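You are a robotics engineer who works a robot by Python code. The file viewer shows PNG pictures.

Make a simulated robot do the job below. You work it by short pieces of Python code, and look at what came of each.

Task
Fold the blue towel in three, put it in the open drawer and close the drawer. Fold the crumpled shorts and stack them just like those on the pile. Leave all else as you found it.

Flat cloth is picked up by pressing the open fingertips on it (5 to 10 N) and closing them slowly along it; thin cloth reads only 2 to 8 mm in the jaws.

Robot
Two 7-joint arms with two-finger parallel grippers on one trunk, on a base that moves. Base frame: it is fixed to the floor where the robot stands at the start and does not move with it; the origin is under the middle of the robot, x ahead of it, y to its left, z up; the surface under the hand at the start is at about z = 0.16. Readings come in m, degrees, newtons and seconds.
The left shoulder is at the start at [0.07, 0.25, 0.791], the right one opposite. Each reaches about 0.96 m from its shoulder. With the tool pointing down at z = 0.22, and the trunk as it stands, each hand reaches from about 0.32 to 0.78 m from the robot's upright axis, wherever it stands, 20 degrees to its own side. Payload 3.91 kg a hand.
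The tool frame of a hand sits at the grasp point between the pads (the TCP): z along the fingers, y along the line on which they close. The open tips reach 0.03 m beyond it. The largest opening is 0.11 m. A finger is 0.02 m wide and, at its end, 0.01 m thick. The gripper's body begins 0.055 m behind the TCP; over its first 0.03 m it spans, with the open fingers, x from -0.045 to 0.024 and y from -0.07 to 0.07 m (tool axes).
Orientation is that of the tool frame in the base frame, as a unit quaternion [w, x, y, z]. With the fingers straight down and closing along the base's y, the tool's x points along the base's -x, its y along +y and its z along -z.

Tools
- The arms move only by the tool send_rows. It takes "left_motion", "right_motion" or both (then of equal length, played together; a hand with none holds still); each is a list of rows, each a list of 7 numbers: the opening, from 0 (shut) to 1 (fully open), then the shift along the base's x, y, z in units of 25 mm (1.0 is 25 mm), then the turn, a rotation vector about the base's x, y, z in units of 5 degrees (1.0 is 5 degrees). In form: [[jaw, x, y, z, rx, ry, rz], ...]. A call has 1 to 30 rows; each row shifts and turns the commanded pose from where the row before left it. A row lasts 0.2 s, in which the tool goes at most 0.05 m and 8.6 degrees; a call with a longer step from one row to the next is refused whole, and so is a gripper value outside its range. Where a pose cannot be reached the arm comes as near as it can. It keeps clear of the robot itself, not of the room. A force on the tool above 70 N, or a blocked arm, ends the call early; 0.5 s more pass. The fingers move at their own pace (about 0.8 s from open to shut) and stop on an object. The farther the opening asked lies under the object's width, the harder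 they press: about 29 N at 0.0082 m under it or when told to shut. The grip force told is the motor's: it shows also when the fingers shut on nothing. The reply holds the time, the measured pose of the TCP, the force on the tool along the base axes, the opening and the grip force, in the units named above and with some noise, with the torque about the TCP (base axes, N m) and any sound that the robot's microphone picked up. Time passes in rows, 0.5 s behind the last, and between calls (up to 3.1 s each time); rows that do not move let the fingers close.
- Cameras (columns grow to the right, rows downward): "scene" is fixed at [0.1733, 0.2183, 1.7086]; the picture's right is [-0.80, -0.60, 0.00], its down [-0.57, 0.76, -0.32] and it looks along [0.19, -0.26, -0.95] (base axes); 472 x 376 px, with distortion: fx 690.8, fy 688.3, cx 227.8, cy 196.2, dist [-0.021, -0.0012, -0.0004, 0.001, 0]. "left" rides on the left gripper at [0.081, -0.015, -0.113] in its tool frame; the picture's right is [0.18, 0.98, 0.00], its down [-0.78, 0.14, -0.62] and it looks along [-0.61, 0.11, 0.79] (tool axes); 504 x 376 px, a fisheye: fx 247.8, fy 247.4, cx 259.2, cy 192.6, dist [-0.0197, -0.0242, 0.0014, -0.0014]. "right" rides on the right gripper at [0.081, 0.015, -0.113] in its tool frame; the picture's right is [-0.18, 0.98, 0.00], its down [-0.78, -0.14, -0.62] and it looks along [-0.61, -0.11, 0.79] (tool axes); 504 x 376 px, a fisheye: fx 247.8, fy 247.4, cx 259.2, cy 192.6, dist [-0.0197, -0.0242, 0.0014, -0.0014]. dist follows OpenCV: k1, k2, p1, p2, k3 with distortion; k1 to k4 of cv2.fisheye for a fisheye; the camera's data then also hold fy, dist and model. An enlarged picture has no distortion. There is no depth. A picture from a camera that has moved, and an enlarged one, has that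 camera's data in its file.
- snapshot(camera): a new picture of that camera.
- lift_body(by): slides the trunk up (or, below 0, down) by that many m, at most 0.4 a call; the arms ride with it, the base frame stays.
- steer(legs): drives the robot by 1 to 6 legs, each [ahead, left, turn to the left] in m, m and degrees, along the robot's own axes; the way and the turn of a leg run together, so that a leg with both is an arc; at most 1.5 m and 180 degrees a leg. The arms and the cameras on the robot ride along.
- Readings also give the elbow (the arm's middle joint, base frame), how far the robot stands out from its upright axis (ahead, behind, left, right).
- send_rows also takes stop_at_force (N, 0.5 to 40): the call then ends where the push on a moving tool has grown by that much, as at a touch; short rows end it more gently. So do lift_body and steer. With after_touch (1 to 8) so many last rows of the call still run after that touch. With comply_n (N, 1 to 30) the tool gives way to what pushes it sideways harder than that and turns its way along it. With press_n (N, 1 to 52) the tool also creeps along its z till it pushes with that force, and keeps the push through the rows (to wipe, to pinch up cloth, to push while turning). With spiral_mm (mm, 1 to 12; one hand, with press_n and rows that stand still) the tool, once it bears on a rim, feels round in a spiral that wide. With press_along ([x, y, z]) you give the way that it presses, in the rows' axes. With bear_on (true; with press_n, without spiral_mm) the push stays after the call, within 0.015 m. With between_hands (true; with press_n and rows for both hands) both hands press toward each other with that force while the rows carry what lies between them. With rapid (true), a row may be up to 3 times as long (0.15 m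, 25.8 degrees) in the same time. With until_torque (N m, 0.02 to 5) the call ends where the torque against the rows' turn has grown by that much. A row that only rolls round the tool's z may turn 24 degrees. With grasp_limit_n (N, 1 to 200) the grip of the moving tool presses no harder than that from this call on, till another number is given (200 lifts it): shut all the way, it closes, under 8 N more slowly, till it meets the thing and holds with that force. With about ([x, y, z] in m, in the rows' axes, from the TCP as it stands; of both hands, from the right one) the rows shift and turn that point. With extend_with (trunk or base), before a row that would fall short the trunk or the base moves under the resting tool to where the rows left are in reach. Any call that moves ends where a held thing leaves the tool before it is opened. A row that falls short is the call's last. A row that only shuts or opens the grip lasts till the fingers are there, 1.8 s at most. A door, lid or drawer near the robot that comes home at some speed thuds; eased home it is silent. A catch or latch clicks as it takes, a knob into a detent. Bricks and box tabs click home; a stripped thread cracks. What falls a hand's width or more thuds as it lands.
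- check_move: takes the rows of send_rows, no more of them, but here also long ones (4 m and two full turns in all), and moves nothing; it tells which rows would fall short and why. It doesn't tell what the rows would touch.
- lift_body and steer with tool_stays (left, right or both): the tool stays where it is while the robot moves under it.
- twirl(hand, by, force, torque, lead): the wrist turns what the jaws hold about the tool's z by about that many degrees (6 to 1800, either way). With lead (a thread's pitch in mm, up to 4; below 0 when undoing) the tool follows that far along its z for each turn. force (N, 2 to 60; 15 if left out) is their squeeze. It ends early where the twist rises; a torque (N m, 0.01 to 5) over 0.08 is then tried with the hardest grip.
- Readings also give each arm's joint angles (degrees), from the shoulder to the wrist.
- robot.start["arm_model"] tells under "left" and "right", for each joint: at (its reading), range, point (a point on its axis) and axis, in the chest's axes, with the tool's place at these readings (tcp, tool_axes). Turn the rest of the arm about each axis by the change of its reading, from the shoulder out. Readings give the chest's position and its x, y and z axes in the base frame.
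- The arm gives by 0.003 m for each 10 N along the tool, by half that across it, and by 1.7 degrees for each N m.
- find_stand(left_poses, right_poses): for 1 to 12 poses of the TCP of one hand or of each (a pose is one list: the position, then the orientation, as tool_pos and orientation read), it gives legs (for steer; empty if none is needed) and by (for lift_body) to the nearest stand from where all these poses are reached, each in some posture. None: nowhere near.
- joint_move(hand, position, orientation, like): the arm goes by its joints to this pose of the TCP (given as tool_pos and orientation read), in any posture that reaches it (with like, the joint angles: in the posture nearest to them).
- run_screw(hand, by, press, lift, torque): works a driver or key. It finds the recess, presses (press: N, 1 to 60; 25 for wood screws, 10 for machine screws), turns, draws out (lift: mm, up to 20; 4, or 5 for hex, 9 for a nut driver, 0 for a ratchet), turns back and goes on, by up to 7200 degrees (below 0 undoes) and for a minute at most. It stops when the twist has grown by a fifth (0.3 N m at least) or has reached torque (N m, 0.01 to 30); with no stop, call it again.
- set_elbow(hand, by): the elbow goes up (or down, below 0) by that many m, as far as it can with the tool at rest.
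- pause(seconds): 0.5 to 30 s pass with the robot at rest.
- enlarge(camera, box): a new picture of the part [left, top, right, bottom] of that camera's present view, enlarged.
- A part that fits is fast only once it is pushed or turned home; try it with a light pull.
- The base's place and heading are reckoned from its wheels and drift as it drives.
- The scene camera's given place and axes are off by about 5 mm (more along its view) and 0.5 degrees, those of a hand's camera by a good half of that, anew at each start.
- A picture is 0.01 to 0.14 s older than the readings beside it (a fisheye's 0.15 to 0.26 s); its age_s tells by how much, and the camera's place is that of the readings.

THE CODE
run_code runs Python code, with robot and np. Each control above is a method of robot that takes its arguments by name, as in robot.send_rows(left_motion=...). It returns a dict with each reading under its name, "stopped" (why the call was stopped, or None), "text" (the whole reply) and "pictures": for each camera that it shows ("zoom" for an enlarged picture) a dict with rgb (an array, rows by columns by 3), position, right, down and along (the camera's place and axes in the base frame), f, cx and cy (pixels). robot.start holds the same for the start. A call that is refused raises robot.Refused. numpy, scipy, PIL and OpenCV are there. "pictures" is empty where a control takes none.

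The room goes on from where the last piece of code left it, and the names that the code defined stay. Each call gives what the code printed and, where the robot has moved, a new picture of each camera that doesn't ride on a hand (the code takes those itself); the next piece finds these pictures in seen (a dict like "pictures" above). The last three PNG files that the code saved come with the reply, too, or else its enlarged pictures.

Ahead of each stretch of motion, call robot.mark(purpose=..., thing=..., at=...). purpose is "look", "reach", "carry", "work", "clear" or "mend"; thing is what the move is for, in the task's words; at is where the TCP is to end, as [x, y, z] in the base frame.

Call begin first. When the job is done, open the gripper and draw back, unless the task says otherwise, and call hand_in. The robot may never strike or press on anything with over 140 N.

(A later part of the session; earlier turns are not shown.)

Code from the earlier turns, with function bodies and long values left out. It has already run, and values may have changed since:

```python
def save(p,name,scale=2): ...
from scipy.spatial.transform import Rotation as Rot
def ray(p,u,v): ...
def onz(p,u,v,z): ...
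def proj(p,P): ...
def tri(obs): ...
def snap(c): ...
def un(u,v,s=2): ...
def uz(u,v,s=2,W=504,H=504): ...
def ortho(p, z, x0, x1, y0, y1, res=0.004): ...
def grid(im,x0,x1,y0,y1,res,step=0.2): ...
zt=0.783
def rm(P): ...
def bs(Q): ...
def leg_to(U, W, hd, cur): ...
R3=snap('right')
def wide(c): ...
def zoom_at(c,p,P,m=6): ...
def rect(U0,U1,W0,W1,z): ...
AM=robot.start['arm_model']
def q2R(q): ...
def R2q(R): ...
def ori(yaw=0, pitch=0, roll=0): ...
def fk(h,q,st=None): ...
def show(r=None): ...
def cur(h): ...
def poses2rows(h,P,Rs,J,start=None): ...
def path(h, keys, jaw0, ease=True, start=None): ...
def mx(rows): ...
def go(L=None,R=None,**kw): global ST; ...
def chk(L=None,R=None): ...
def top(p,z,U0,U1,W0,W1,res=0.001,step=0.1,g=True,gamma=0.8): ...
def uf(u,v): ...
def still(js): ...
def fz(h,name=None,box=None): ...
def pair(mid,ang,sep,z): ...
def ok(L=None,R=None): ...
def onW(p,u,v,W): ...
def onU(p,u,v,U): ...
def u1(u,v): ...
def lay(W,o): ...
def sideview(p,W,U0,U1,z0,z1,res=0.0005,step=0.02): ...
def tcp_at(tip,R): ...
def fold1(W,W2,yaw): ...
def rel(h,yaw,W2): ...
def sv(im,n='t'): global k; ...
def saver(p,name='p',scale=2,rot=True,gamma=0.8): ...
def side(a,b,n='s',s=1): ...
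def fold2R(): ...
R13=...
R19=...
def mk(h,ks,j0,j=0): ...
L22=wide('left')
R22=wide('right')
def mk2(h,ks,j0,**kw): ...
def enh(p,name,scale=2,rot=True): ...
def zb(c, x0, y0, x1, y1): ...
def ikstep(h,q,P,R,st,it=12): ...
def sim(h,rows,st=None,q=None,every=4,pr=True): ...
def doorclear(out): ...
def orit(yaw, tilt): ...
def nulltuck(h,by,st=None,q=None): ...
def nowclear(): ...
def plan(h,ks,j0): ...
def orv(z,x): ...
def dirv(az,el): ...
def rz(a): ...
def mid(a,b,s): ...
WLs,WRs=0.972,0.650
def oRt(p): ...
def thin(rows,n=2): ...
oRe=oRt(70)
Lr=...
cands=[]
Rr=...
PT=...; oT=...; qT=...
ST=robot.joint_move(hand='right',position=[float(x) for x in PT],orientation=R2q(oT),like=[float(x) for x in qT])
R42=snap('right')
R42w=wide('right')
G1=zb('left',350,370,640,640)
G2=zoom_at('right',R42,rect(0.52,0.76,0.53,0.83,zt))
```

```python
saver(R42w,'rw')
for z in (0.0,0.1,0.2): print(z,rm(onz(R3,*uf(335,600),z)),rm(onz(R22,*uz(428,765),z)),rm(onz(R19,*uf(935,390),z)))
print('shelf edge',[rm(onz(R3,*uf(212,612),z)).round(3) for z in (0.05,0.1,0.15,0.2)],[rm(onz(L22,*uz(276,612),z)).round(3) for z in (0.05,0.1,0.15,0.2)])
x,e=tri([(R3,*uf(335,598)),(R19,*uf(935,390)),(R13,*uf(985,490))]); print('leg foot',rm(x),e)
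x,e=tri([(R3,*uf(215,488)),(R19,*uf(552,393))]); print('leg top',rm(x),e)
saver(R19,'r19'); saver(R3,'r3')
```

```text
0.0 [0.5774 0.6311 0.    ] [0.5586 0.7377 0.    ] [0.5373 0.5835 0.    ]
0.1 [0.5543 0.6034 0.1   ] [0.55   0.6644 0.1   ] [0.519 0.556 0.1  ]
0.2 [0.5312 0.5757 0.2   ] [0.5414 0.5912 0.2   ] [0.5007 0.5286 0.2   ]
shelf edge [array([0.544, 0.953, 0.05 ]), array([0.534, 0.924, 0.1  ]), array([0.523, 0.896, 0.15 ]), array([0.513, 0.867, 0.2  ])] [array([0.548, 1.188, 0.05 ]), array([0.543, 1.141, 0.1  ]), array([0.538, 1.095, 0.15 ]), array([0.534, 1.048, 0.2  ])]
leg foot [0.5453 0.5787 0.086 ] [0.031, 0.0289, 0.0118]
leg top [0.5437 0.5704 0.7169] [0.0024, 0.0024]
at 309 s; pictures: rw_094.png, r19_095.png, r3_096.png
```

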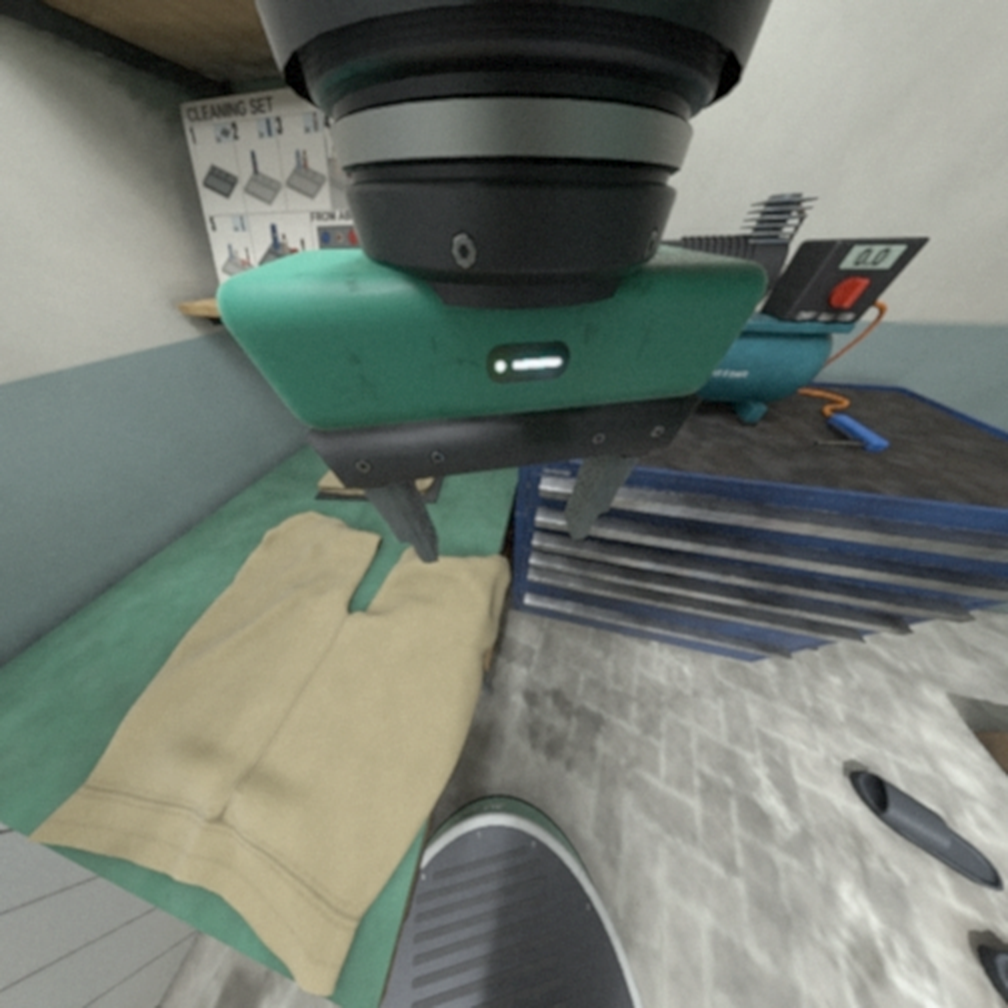

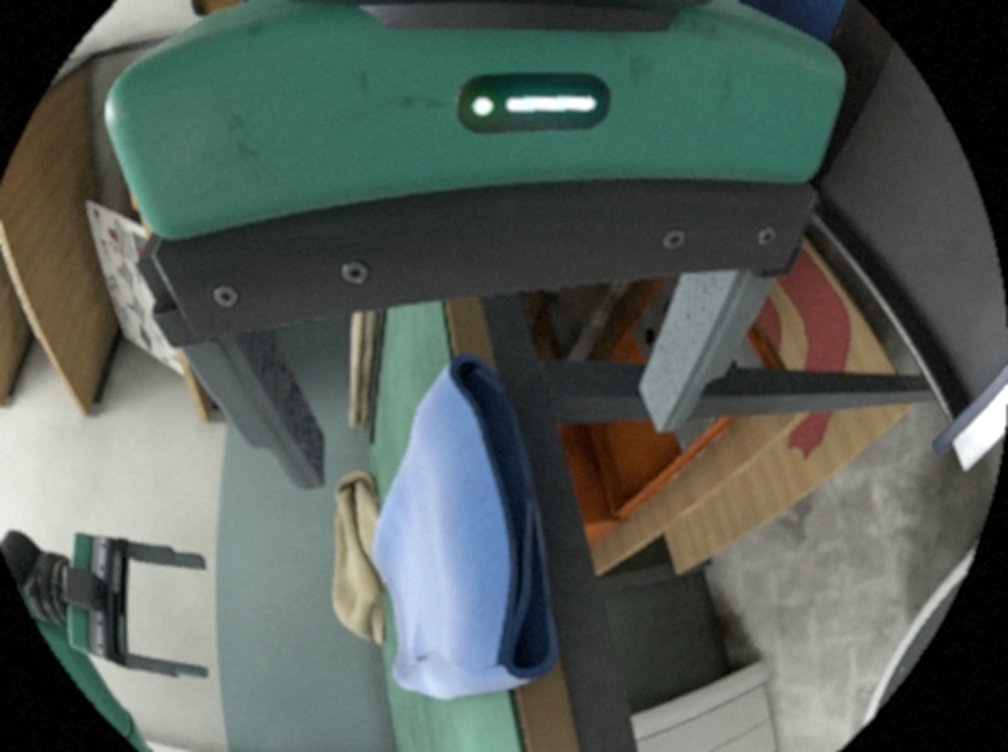

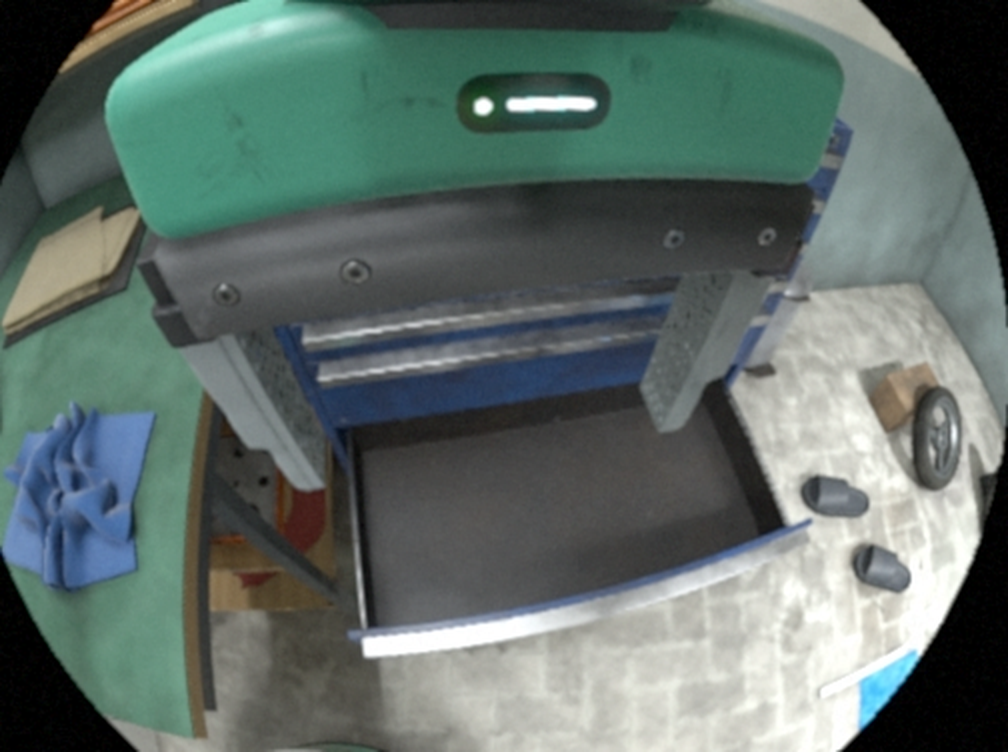

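```python
pl=snap('left'); pr=snap('right')
saver(pl,'l'); saver(pr,'r')
sv(np.hstack([top(pl,0.785,0.2,1.3,0.45,1.3,0.0015),top(pr,0.785,0.2,1.3,0.45,1.3,0.0015)]),'top')
```

```text
at 309 s; pictures: l_097.png, r_098.png, top_099.png
```

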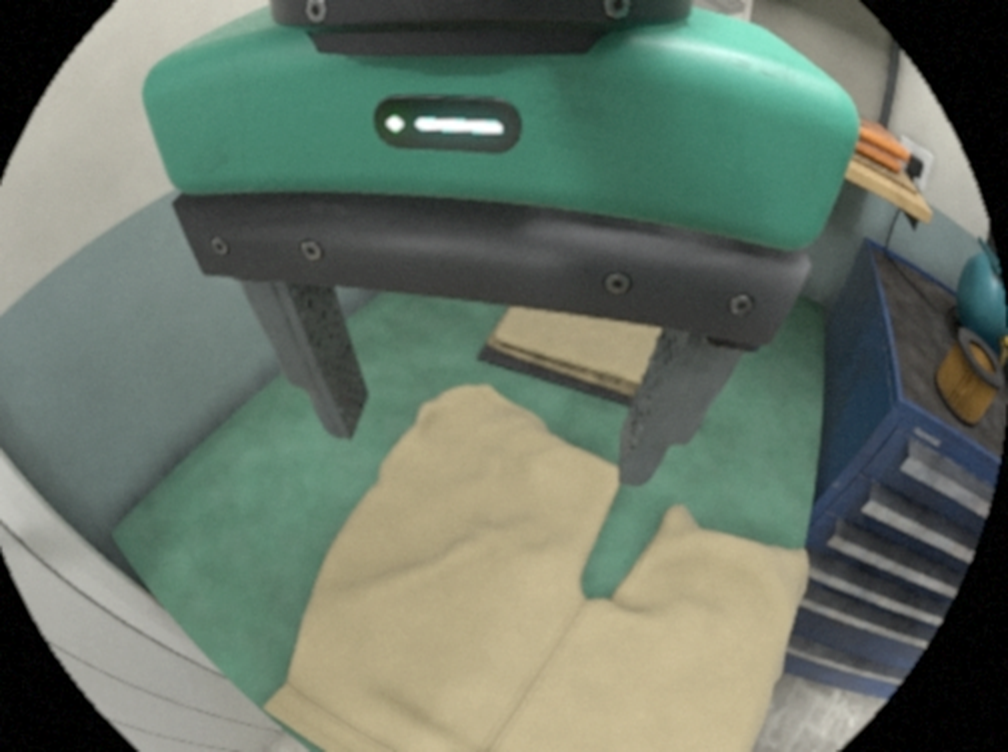

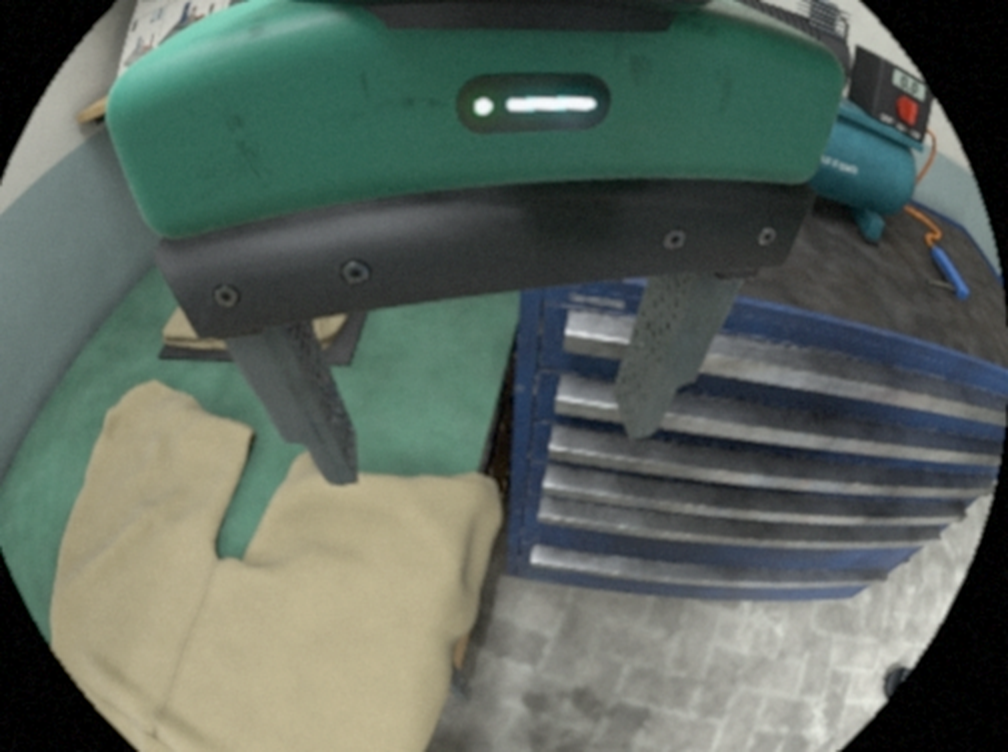

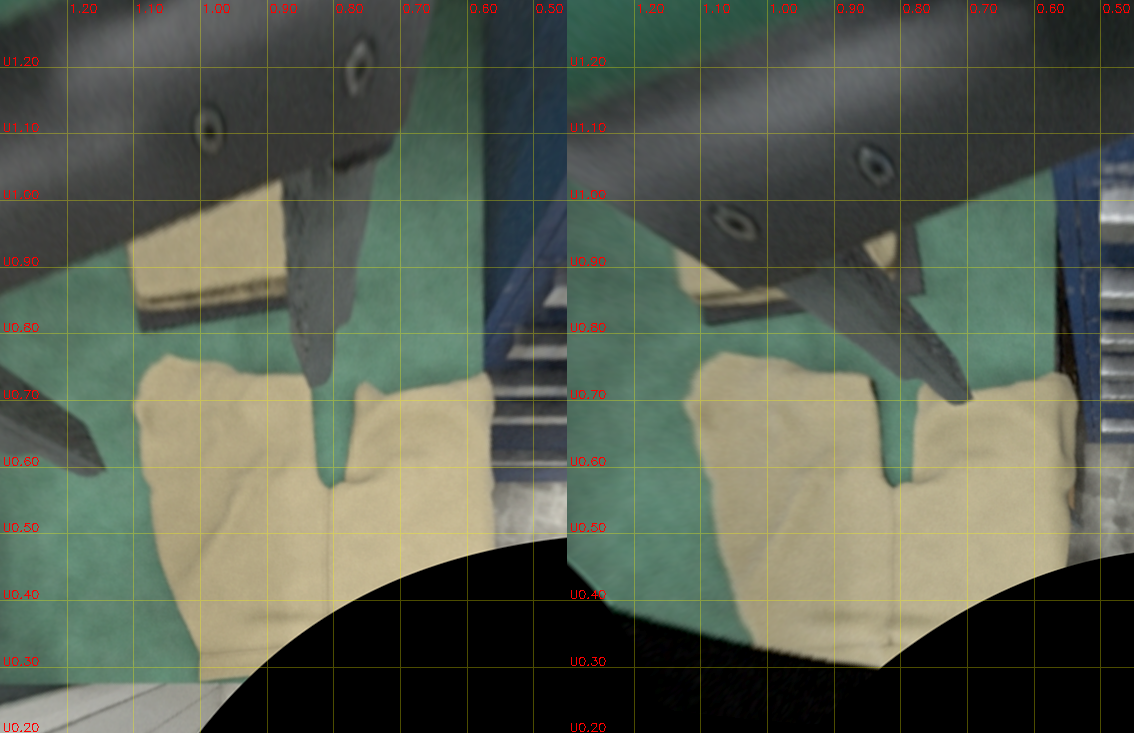

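```python
show()
print(ST['stands out'], ST['chest position'], ST['chest axes'], ST['trunk travel left (down, up)'])
for h in ('left','right'):
    print(h,AM[h]['range']); print(rm(fk(h,ST[h+'_joint angles'],ST)[0]).round(3))
def st_at(U,W,hd,z):
    x,y,h0=ST['robot x, y, heading']; c=np.array(ST['chest position']); C=np.array(ST['chest axes'])
    D=Rot.from_euler('z',hd-24-h0,degrees=True).as_matrix(); T=bs([U,W,0])
    c2=D@(c-np.array([x,y,0]))+np.array([T[0],T[1],0]); c2[2]=z
    s=dict(ST); s['chest position']=c2; s['chest axes']=(D@C.T).T; s['robot x, y, heading']=[T[0],T[1],hd-24]
    for h in ('left','right'):
        p,a,t,R=fk(h,ST[h+'_joint angles'],s); s[h+'_tool_pos']=t; s[h+'_orientation']=R2q(Rot.from_matrix(R))
    return s
zl=zoom_at('left',pl,rect(0.27,0.80,0.80,1.14,0.785))
sv(top(zl,0.787,0.25,0.85,0.7,1.2,0.0006,0.05),'top')
```

```text
t 308.9 stopped None base [0.0328 0.4307] 21.9 chest z 1.4601
  left pos [0.4561 0.8686 1.17  ] z [ 0.13  0.04 -0.99] x [-0.92 -0.37 -0.13] F [-0.9 -0.1  0.2] open 0.0881 grip 0.1 elbow [0.12 1.06 1.36] q [66.5, 51.2, -75.9, 111.1, 68.5, -86.5, 57.7]
  right pos [0.5778 0.5195 1.1299] z [ 0.08  0.03 -1.  ] x [-0.92 -0.37 -0.08] F [ 0.6 -0.8 -0.4] open 0.0881 grip 0.1 elbow [0.53 0.15 1.26] q [53.3, 32.5, -65.4, 107.6, 57.0, -98.9, 64.8]
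[0.6, 0.29, 0.63, 0.53] [0.2083, 0.3827, 1.4601] [[0.9994, -0.0352, -0.0037], [0.0352, 0.9994, -0.0004], [0.0038, 0.0003, 1.0]] [-0.895, 0.045]
left [[-66.0, 170.0], [-23.0, 147.0], [-147.0, 147.0], [2.0, 144.0], [-164.0, 164.0], [-115.0, 115.0], [-172.0, 172.0]]
[[0.032 0.622 1.46 ]
 [0.003 0.692 1.46 ]
 [0.032 0.805 1.43 ]
 [0.119 1.062 1.358]
 [0.226 1.008 1.355]
 [0.43  0.86  1.359]
 [0.437 0.862 1.305]]
right [[-66.0, 170.0], [-23.0, 147.0], [-147.0, 147.0], [2.0, 144.0], [-164.0, 164.0], [-115.0, 115.0], [-172.0, 172.0]]
[[0.162 0.299 1.461]
 [0.19  0.229 1.461]
 [0.29  0.199 1.4  ]
 [0.528 0.149 1.26 ]
 [0.551 0.266 1.273]
 [0.561 0.513 1.321]
 [0.565 0.515 1.267]]
at 309 s; pictures: top_100.png
```

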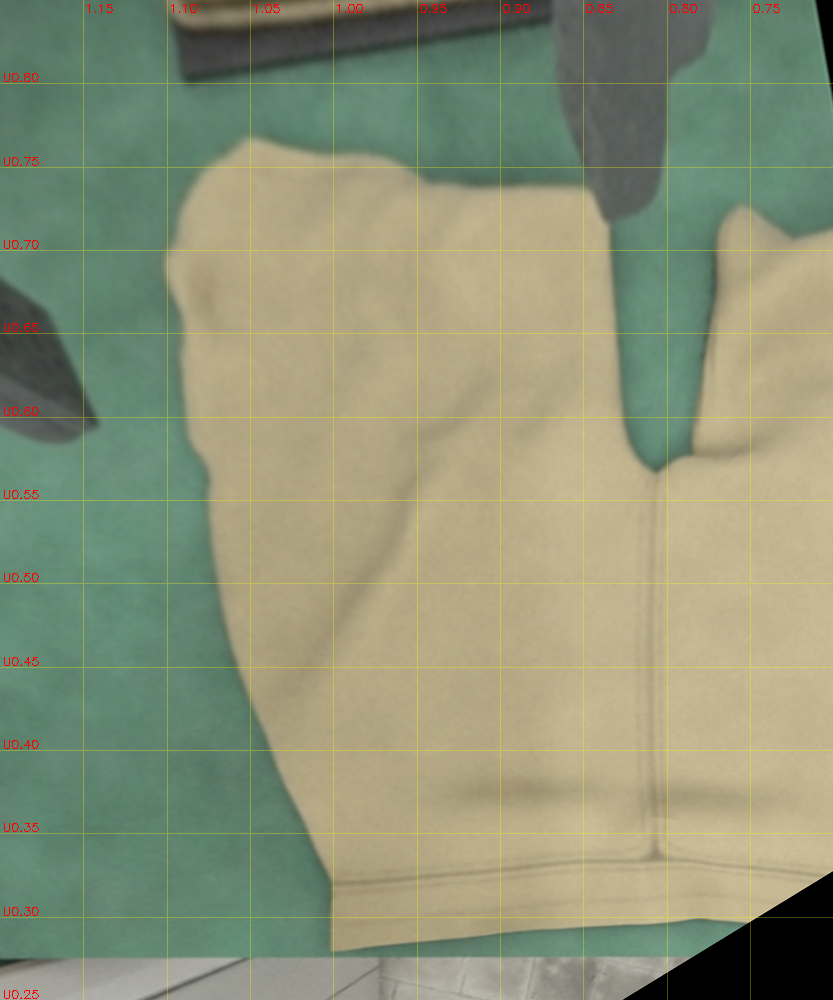

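```python
def segd(a,b,c,d):
    s=np.linspace(0,1,15)[:,None]; A=a+(b-a)*s; B=c+(d-c)*s
    return np.linalg.norm(A[:,None]-B[None],axis=2).min()
def keyrows(h,keys,st,n=None):
    # rows (in the true present frame) that give the same arm motion as these keys would at stand st
    x,y,h0=ST['robot x, y, heading']; x2,y2,h2=st['robot x, y, heading']
    D=Rot.from_euler('z',h0-h2,degrees=True); dz=ST['chest position'][2]-st['chest position'][2]
    P0=np.array(ST[h+'_tool_pos']); R0=q2R(ST[h+'_orientation']); rows=[]
    for t,R in keys:
        P=D.apply(bs(tcp_at(t,R))-np.array([x2,y2,0]))+np.array([x,y,dz]); R1=D*R
        rows.append([0.4]+list((P-P0)/0.025)+list(np.degrees((R1*R0.inv()).as_rotvec())/5)); P0,R0=P,R1
    return [[float(v) for v in r] for r in rows]
def simkeys(h,keys,st,n=8,pr=True):
    q=np.array(st[h+'_joint angles'],float); p,a,P0,R0=fk(h,q,st); R0=Rot.from_matrix(R0); out=[]
    for t,R in keys:
        P=bs(tcp_at(t,R))
        for s in np.arange(1,n+1)/n:
            q,e=ikstep(h,q,P0+(P-P0)*s,mid(R0,R,s).as_matrix(),st); p,a,tt,Rt=fk(h,q,st); out.append(np.vstack([rm(p),rm(tt)]))
        if pr: print(' ',h,np.round(t,2),'elbow',rm(p[3]).round(2),'wrist',rm(p[5]).round(2),q.round(0),round(e,4))
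        P0,R0=P,R
    return out
def armgap(oL,oR):
    return [round(min(segd(a[i],a[j],b[k_],b[l]) for i,j in ((1,3),(3,5),(5,7)) for k_,l in ((1,3),(3,5),(5,7))),3) for a,b in zip(oL,oR)]
def arc(U0,U1,W0,W1,H,yaw,pitch,r0,r1,n=4):
    ks=[]
    for i in range(n+1):
        s=i/n; a=np.pi*s
        ks.append(([U0+(U1-U0)*s,(W0+W1)/2+(W0-W1)/2*np.cos(a),0.787+H*np.sin(a)+0.012*s],ori(yaw,pitch,r0+(r1-r0)*s)))
    return ks
print('short side')
stS=st_at(0.05,0.58,18,1.28)
kL=arc(0.67,0.67,1.08,0.54,0.20,0,-25,-6,25); kR=arc(0.305,0.305,0.99,0.62,0.14,0,0,-6,25)
oL=simkeys('left',kL,stS); oR=simkeys('right',kR,stS); print(armgap(oL,oR)[::4],doorclear(oL))
print(robot.check_move(left_motion=keyrows('left',kL,stS),right_motion=keyrows('right',kR,stS))['text'])
print('long side')
stL=st_at(0.27,0.35,95,1.25)
kR=arc(0.67,0.67,1.08,0.54,0.20,0,-15,-6,25); kL=arc(0.305,0.305,0.99,0.62,0.14,0,0,-6,25)
oL=simkeys('left',kL,stL); oR=simkeys('right',kR,stL); print(armgap(oL,oR)[::4],doorclear(oL))
print(robot.check_move(left_motion=keyrows('left',kL,stL),right_motion=keyrows('right',kR,stL))['text'])
```

```text
short side
  left [0.67 1.08 0.79] elbow [0.23 1.15 1.1 ] wrist [0.58 1.1  0.99] [ 56.  38. -76.  67.  70. -47.  11.] 0.0
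  left [0.67 1.   0.93] elbow [0.25 1.16 1.16] wrist [0.58 0.99 1.13] [ 67.  39. -78.  89.  58. -66.  33.] 0.0
  left [0.67 0.81 0.99] elbow [0.35 1.07 1.17] wrist [0.58 0.78 1.19] [ 73.  20. -82.  95.  49. -86.  53.] 0.0
  left [0.67 0.62 0.94] elbow [0.41 0.89 1.15] wrist [0.58 0.56 1.13] [ 70.  -7. -90.  77.  41. -93.  63.] 0.0
  left [0.67 0.54 0.8 ] elbow [0.38 0.77 1.09] wrist [0.59 0.49 0.96] [  58.  -23. -101.   45.   32.  -83.   61.] 0.0487
  right [0.3  0.99 0.79] elbow [0.38 0.61 1.02] wrist [0.36 0.98 0.96] [ 44. -23. -84.  54.  41. -94.  99.] 0.0915
  right [0.3  0.94 0.89] elbow [0.42 0.58 1.03] wrist [0.31 0.93 1.11] [  47.  -17.  -81.   84.   45. -103.  110.] 0.0
  right [0.3  0.8  0.93] elbow [0.46 0.47 1.  ] wrist [0.3  0.77 1.15] [  44.    1.  -78.  117.   45. -108.  118.] 0.0
  right [0.3  0.67 0.89] elbow [0.45 0.29 0.98] wrist [0.31 0.61 1.11] [ 36.  25. -82. 137.  35. -96. 115.] 0.0
  right [0.3  0.62 0.8 ] elbow [0.4  0.17 1.  ] wrist [0.31 0.53 1.  ] [ 26.  42. -87. 133.  20. -68. 108.] 0.0
[np.float64(0.326), np.float64(0.219), np.float64(0.167), np.float64(0.17), np.float64(0.192), np.float64(0.212), np.float64(0.224), np.float64(0.227), np.float64(0.223), np.float64(0.211)] (np.float64(-0.07), np.float64(0.001))
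left hand would fall short: row 5 (row 5: the arm would meet the robot's body; short by 0.034 m and 2.0 degrees; the last pose is in reach with the trunk moved by -0.3 m; with extend_with the robot looks for a place from which the rows are in reach)
right hand would fall short: row 1, 2 (row 1: the arm would meet the robot's body; short by 0.071 m and 3.0 degrees; another posture of the arm reaches the last pose; with extend_with the robot looks for a place from which the rows are in reach)
long side
  left [0.3  0.99 0.79] elbow [0.04 0.77 1.1 ] wrist [0.3  1.01 1.01] [ 67.  -6. -90.  46.  76. -80. -41.] 0.0001
  left [0.3  0.94 0.89] elbow [-0.03  0.78  1.14] wrist [0.31 0.93 1.11] [ 74.   4. -90.  78.  73. -86. -21.] 0.0
  left [0.3  0.8  0.93] elbow [-0.07  0.78  1.15] wrist [0.31 0.77 1.15] [ 75.   9. -92. 108.  66. -92.   4.] 0.0
  left [0.3  0.67 0.89] elbow [-0.03  0.77  1.11] wrist [0.31 0.61 1.11] [  70.    4. -102.  125.   50.  -99.   27.] 0.0
  left [0.3  0.62 0.8 ] elbow [0.01 0.74 1.05] wrist [0.31 0.53 1.  ] [  61.   -1. -119.  122.   30. -100.   37.] 0.0
  right [0.67 1.08 0.79] elbow [0.69 0.75 1.06] wrist [0.61 1.1  1.  ] [ 54.  33. -54.  50.  46. -92. 105.] 0.0001
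  right [0.67 1.   0.93] elbow [0.79 0.68 1.09] wrist [0.61 0.99 1.14] [  50.   52.  -47.   90.   52. -105.  120.] 0.0
  right [0.67 0.81 0.99] elbow [0.89 0.53 1.19] wrist [0.61 0.77 1.2 ] [ 32.  80. -36. 132.  64. -99. 142.] 0.0
  right [0.67 0.62 0.94] elbow [0.89 0.43 1.38] wrist [0.69 0.6  1.11] [ 22. 113. -72. 144.  26. -65. 172.] 0.1502
  right [0.67 0.54 0.8 ] elbow [0.91 0.49 1.22] wrist [0.61 0.45 0.99] [  42.   87. -133.  144.  -24.  -77.  172.] 0.1494
[np.float64(0.364), np.float64(0.336), np.float64(0.32), np.float64(0.317), np.float64(0.316), np.float64(0.313), np.float64(0.312), np.float64(0.331), np.float64(0.302), np.float64(0.316)] (np.float64(0.135), np.float64(0.111))
right hand would fall short: row 4, 5 (row 4: joint 4 at its end (1 is at the shoulder); short by 0.123 m and 5.0 degrees; another posture of the arm reaches the last pose; with extend_with the robot looks for a place from which the rows are in reach)
at 309 s; pictures: scene
```

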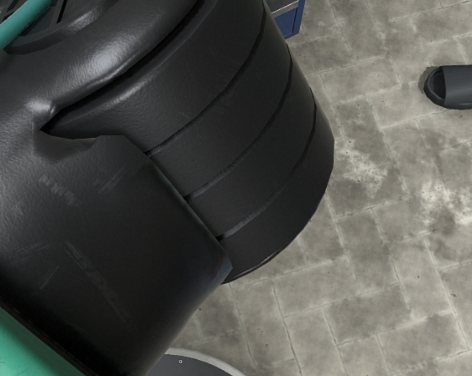

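```python
robot.mark(purpose='reach',thing='shorts',at=[float(x) for x in bs([0.67,1.08,0.815])])
lg=leg_to(0.27,0.35,95-24,ST['robot x, y, heading']); print(lg)
ST=robot.steer(legs=[lg]); show()
pl=snap('left'); pr=snap('right')
saver(pl,'l'); saver(pr,'r')
zr=wide('right'); sv(top(zr,0.787,0.2,0.95,0.5,1.2,0.0008,0.05),'top')
```

```text
[0.05933590921838876, -0.2617666390702364, 73.1]
t 312.8 stopped None base [0.2629 0.3541] 96.1 chest z 1.4601
  left pos [-0.0408  0.8809  1.1698] z [-0.01  0.13 -0.99] x [ 0.1  -0.99 -0.13] F [-0.4 -0.4  0.5] open 0.0881 grip 0.1 elbow [-0.32  0.61  1.36] q [66.5, 51.2, -75.9, 111.1, 68.5, -86.5, 57.7]
  right pos [0.3284 0.9033 1.1294] z [-0.01  0.08 -1.  ] x [ 0.11 -0.99 -0.08] F [ 0.6  0.5 -0.3] open 0.0881 grip 0.1 elbow [0.67 0.75 1.26] q [53.4, 32.5, -65.5, 107.6, 57.0, -98.8, 64.6]
at 313 s; pictures: scene, l_101.png, r_102.png, top_103.png
```

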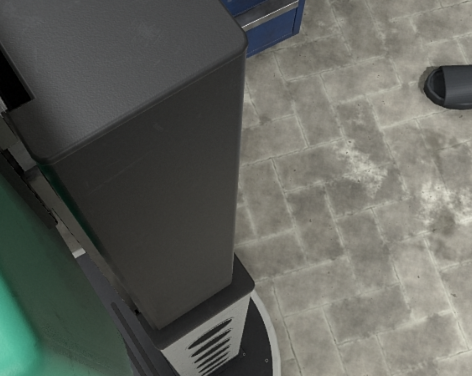

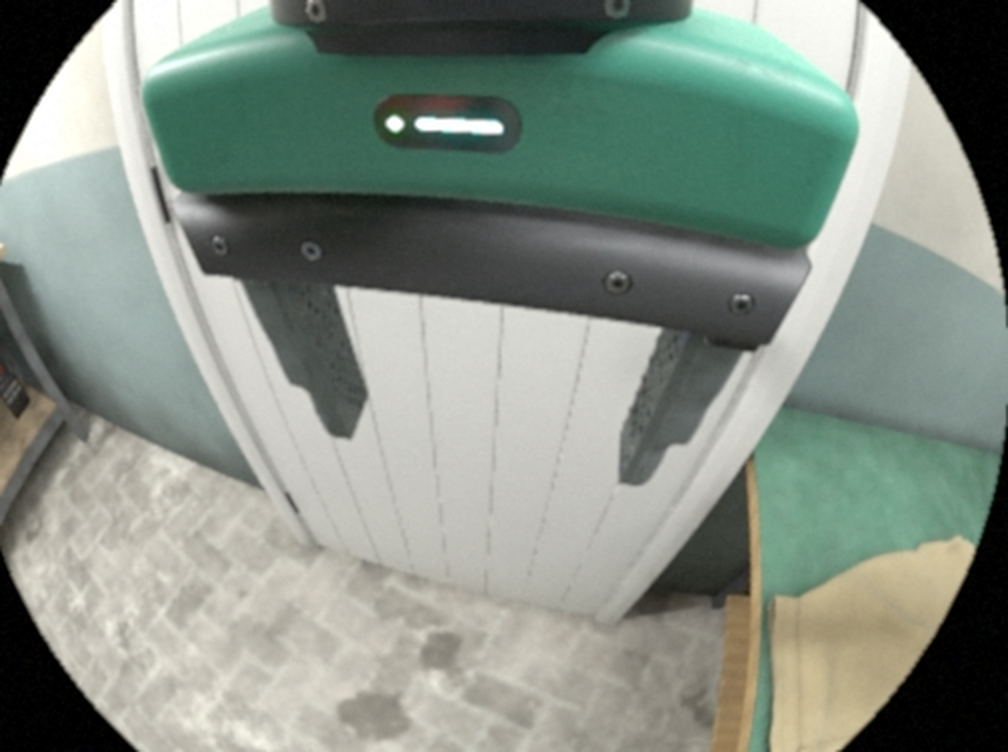

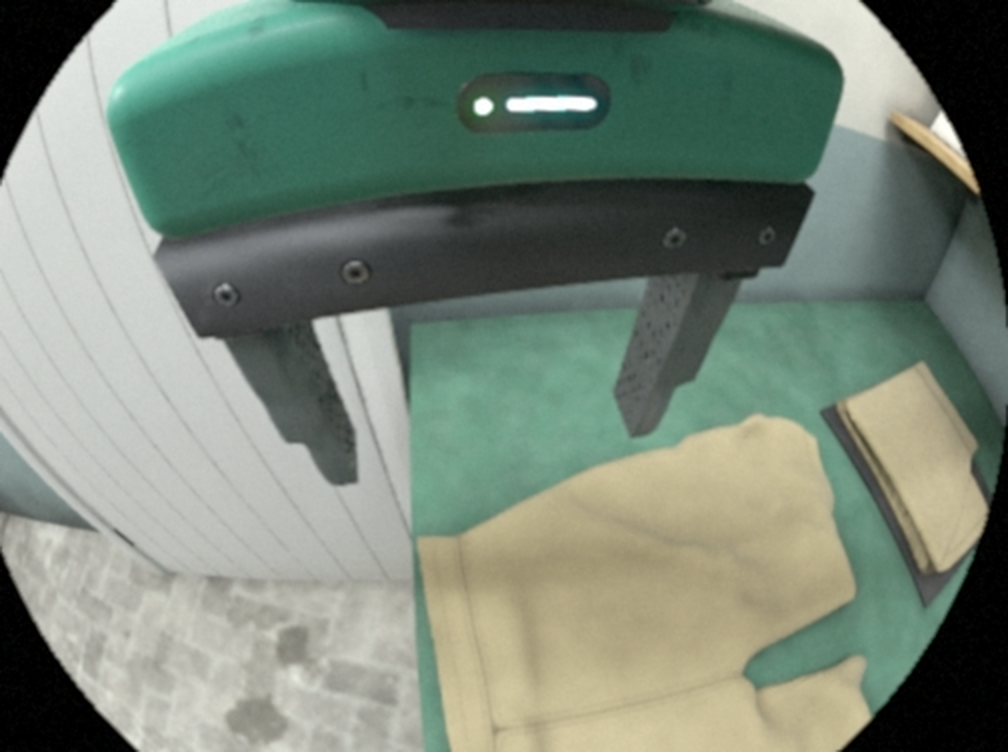

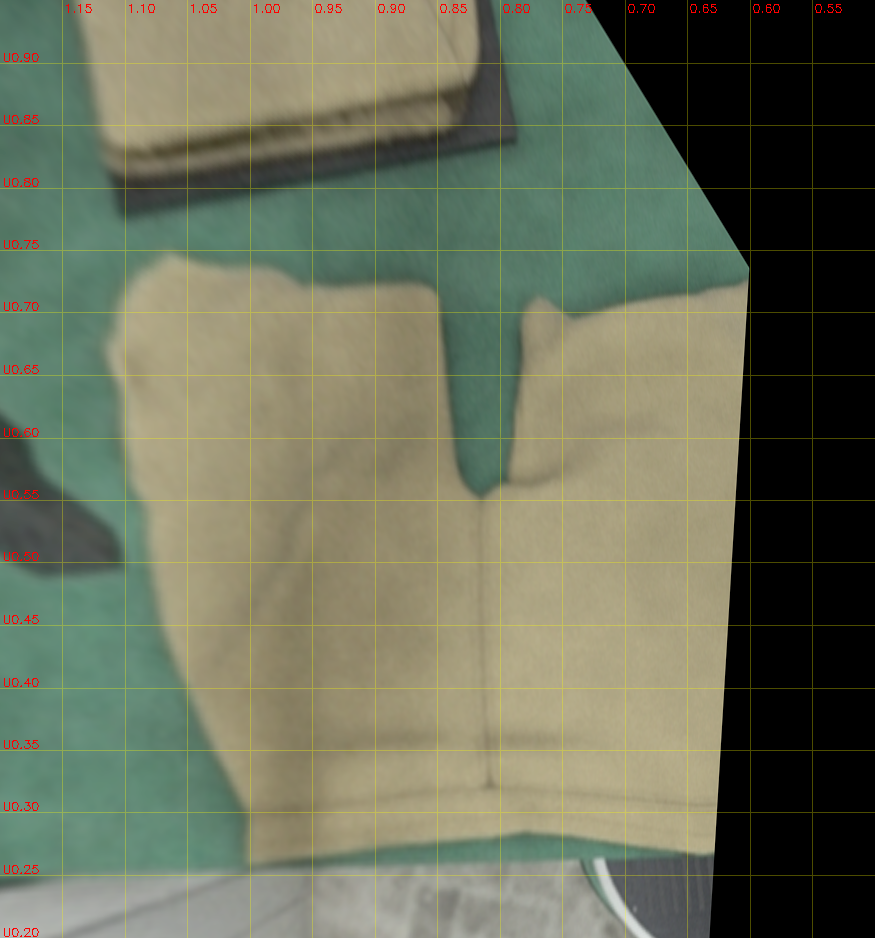

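```python
zp=zb('right',800,330,1008,630); saver(zp,'zp',scale=2)
zp1=zp; pr1=pr
sv(top(zp,0.82,0.72,1.2,0.72,1.2,0.0006,0.05),'top')
zh=zb('right',640,380,900,640); saver(zh,'zh',scale=2)
```

```text
at 313 s; pictures: zp_104.png, top_105.png, zh_106.png
```

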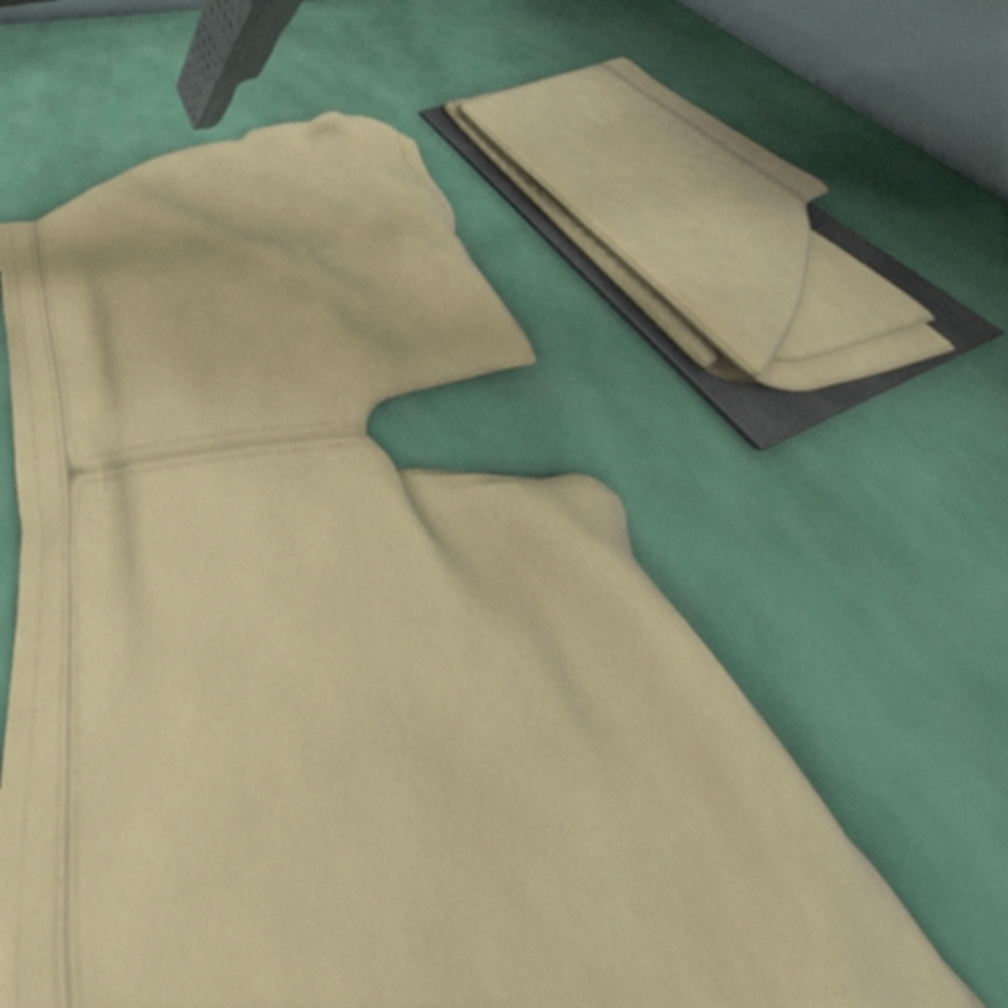

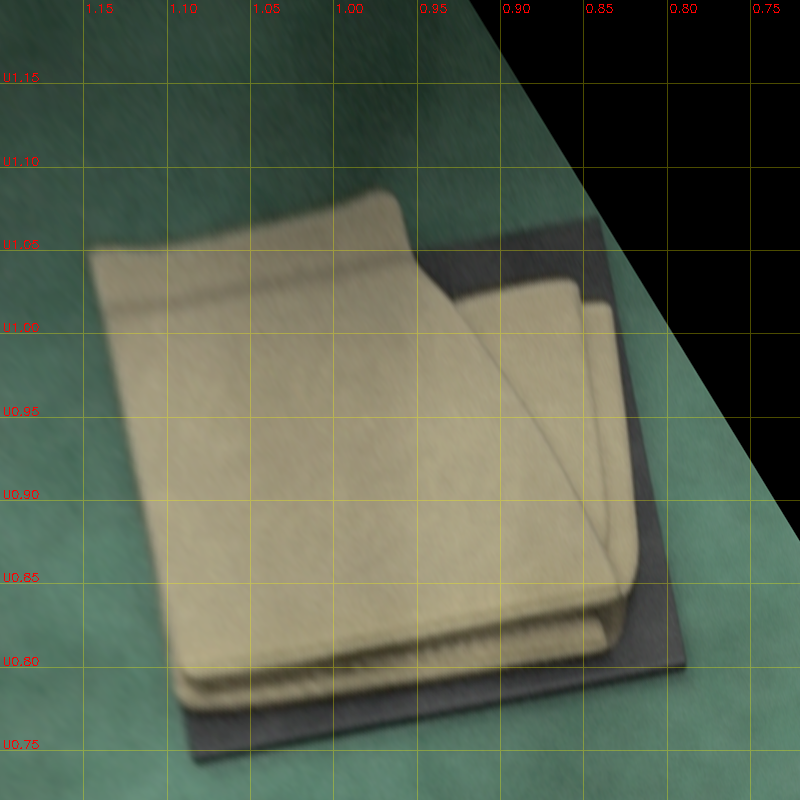

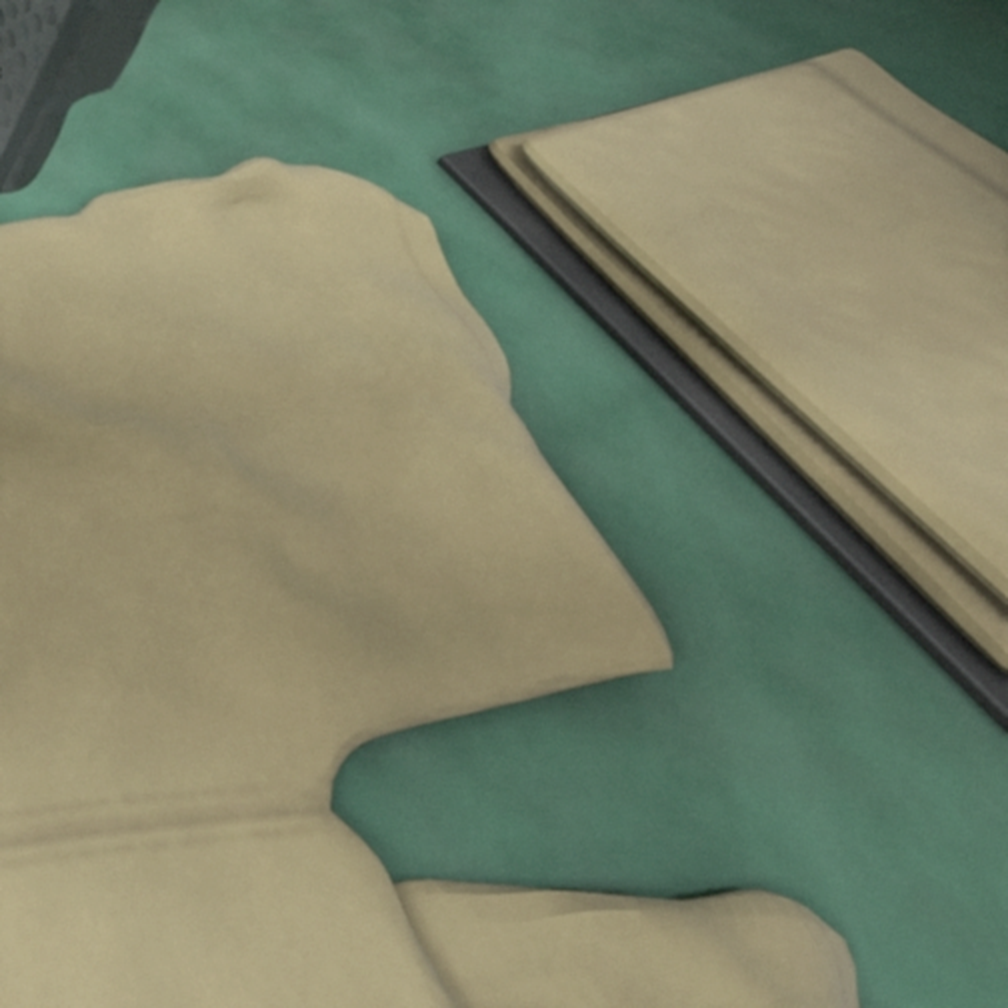

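```python
ST=robot.lift_body(by=-0.21); show()
oLh=ori(2,0,-6); oRh=ori(2,-12,-6)
L=plan('left',[(16,[0.282,0.99,0.845],oLh,0.38)],0.8)
R=plan('right',[(16,[0.655,1.088,0.845],oRh,0.38)],0.8)
print(mx(L),mx(R))
oL=sim('left',L); oR=sim('right',R); print(doorclear(oL))
if ok(L,R):
    go(L,R)
    pl=snap('left'); pr=snap('right'); side(pl,pr,'s',1)
    zl=fz('left',box=[190,90,330,230]); zr=fz('right',box=[180,90,320,230]); side(zl,zr,'z',1)
    sv(np.hstack([top(zl,0.787,0.22,0.42,0.9,1.1,0.0004,0.02),top(zr,0.787,0.58,0.78,1.0,1.2,0.0004,0.02)]),'top')
```

```text
t 315.9 stopped None base [0.2629 0.3541] 96.0 chest z 1.2502
  left pos [-0.0416  0.8801  0.9607] z [-0.01  0.13 -0.99] x [ 0.1  -0.99 -0.13] F [-0.2 -0.4  0.5] open 0.0881 grip 0.0 elbow [-0.32  0.61  1.15] q [66.5, 51.3, -75.7, 111.0, 68.5, -86.6, 57.6]
  right pos [0.3289 0.9022 0.9203] z [-0.01  0.08 -1.  ] x [ 0.11 -0.99 -0.08] F [ 0.9  0.9 -0.2] open 0.0881 grip 0.2 elbow [0.67 0.75 1.05] q [53.5, 32.6, -65.6, 107.5, 57.1, -98.7, 64.6]
(0.033, 5.92) (0.0349, 5.9)
  left 4 elbow [-0.29  0.65  1.14] wrist [0.   0.88 1.14] [ 68.  44. -78. 106.  71. -86.  36.] 0.0
  left 8 elbow [-0.19  0.72  1.12] wrist [0.11 0.93 1.11] [ 69.  27. -82.  92.  72. -86.  17.] 0.0
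  left 12 elbow [-0.07  0.76  1.12] wrist [0.22 0.98 1.08] [ 70.   9. -86.  71.  75. -85.  -8.] 0.0
  left 16 elbow [0.   0.78 1.12] wrist [0.28 1.01 1.07] [ 71.  -2. -88.  56.  78. -86. -36.] 0.0
  right 4 elbow [0.69 0.74 1.05] wrist [0.37 0.92 1.1 ] [  52.   35.  -62.  104.   55. -102.   81.] 0.0
  right 8 elbow [0.72 0.73 1.06] wrist [0.46 0.99 1.09] [  51.   41.  -57.   92.   55. -100.   87.] 0.0
  right 12 elbow [0.73 0.73 1.08] wrist [0.56 1.07 1.07] [ 53.  41. -54.  73.  53. -97.  92.] 0.0
  right 16 elbow [0.7  0.75 1.08] wrist [0.61 1.11 1.06] [ 57.  38. -52.  58.  50. -98. 105.] 0.0
(np.float64(0.131), np.float64(0.111))
L 16 (0.033, 5.92)
R 16 (0.0349, 5.9)
every row is in reach
t 320.4 stopped None base [0.2629 0.3541] 96.0 chest z 1.2504
  left pos [0.2819 0.9937 0.8744] z [ 0.01 -0.11 -0.99] x [-1.   -0.04 -0.  ] F [-0.3 -0.5  0. ] open 0.0422 grip 0.0 elbow [-0.    0.77  1.12] q [70.7, -1.8, -86.7, 56.6, 76.6, -85.9, -35.5]
  right pos [0.6483 1.0915 0.8733] z [ 0.21 -0.1  -0.97] x [-0.98 -0.06 -0.21] F [ 0.5  0.1 -0.7] open 0.0418 grip 0.1 elbow [0.71 0.75 1.08] q [56.3, 37.9, -52.0, 58.5, 49.9, -97.9, 105.1]
  > left joints allow a turn about the tool's z of: [130.0, -210.0]
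  > right joints allow a turn about the tool's z of: [70.0, -280.0]
at 320 s; pictures: scene, s_107.png, z_108.png, top_109.png
```

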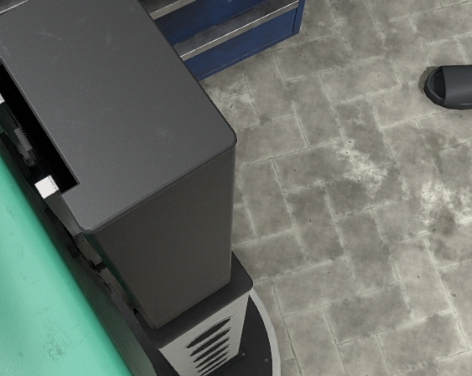

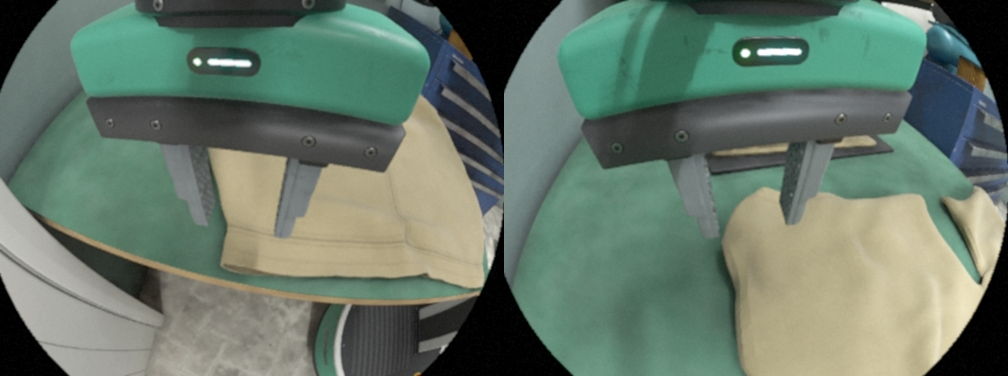

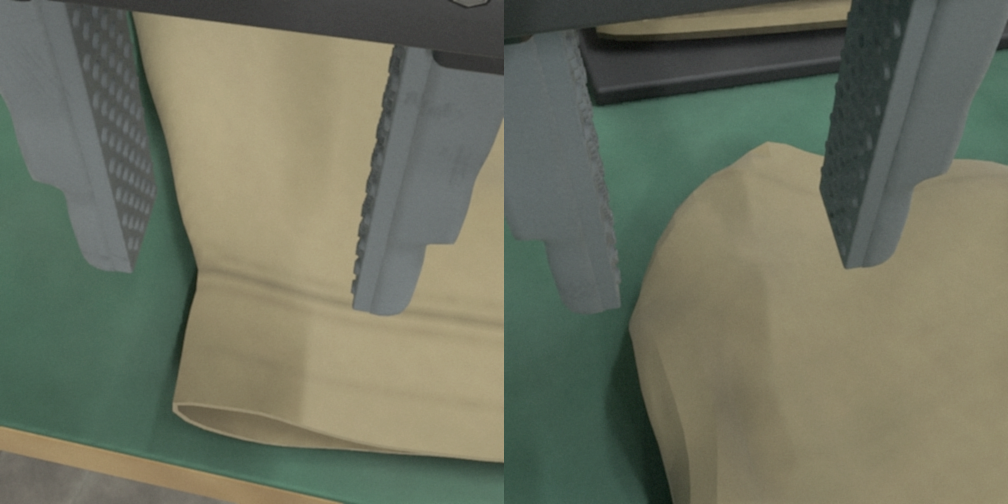

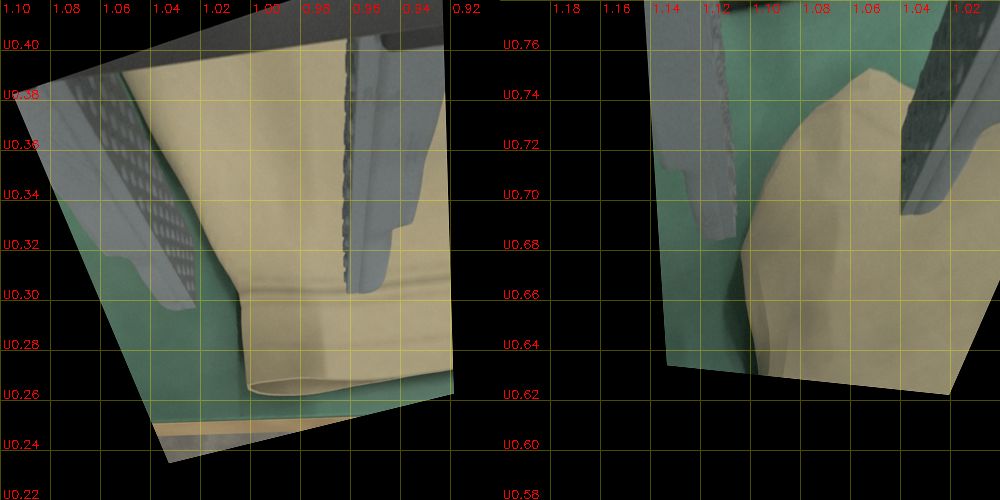

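```python
robot.mark(purpose='reach',thing='shorts',at=[float(x) for x in bs([0.65,1.095,0.817])])
L=plan('left',[(5,[0.284,0.989,0.790],oLh,0.38)],0.38)
R=plan('right',[(5,[0.657,1.092,0.792],oRh,0.38)],0.38)
if ok(L,R):
    go(L,R)
    zl=fz('left',box=[190,90,330,230]); zr=fz('right',box=[180,90,320,230]); side(zl,zr,'z',1)
```

```text
L 5 (0.0162, 0.07)
R 5 (0.0155, 0.07)
every row is in reach
t 321.8 stopped None base [0.2629 0.3541] 96.0 chest z 1.25
  left pos [0.2841 0.9924 0.8192] z [-0.   -0.11 -0.99] x [-1.   -0.04  0.01] F [-0.3 -0.6  0.2] open 0.0422 grip 0.1 elbow [0.02 0.76 1.1 ] q [67.5, -4.2, -89.7, 50.6, 75.5, -81.3, -38.0]
  right pos [0.6512 1.0953 0.8214] z [ 0.21 -0.1  -0.97] x [-0.98 -0.06 -0.2 ] F [ 0.8  0.1 -0.6] open 0.0418 grip 0.0 elbow [0.69 0.75 1.06] q [54.4, 34.8, -52.2, 51.4, 48.3, -92.0, 102.6]
  > left joints allow a turn about the tool's z of: [130.0, -220.0]
  > right joints allow a turn about the tool's z of: [100.0, -280.0]
at 322 s; pictures: scene, z_110.png
```

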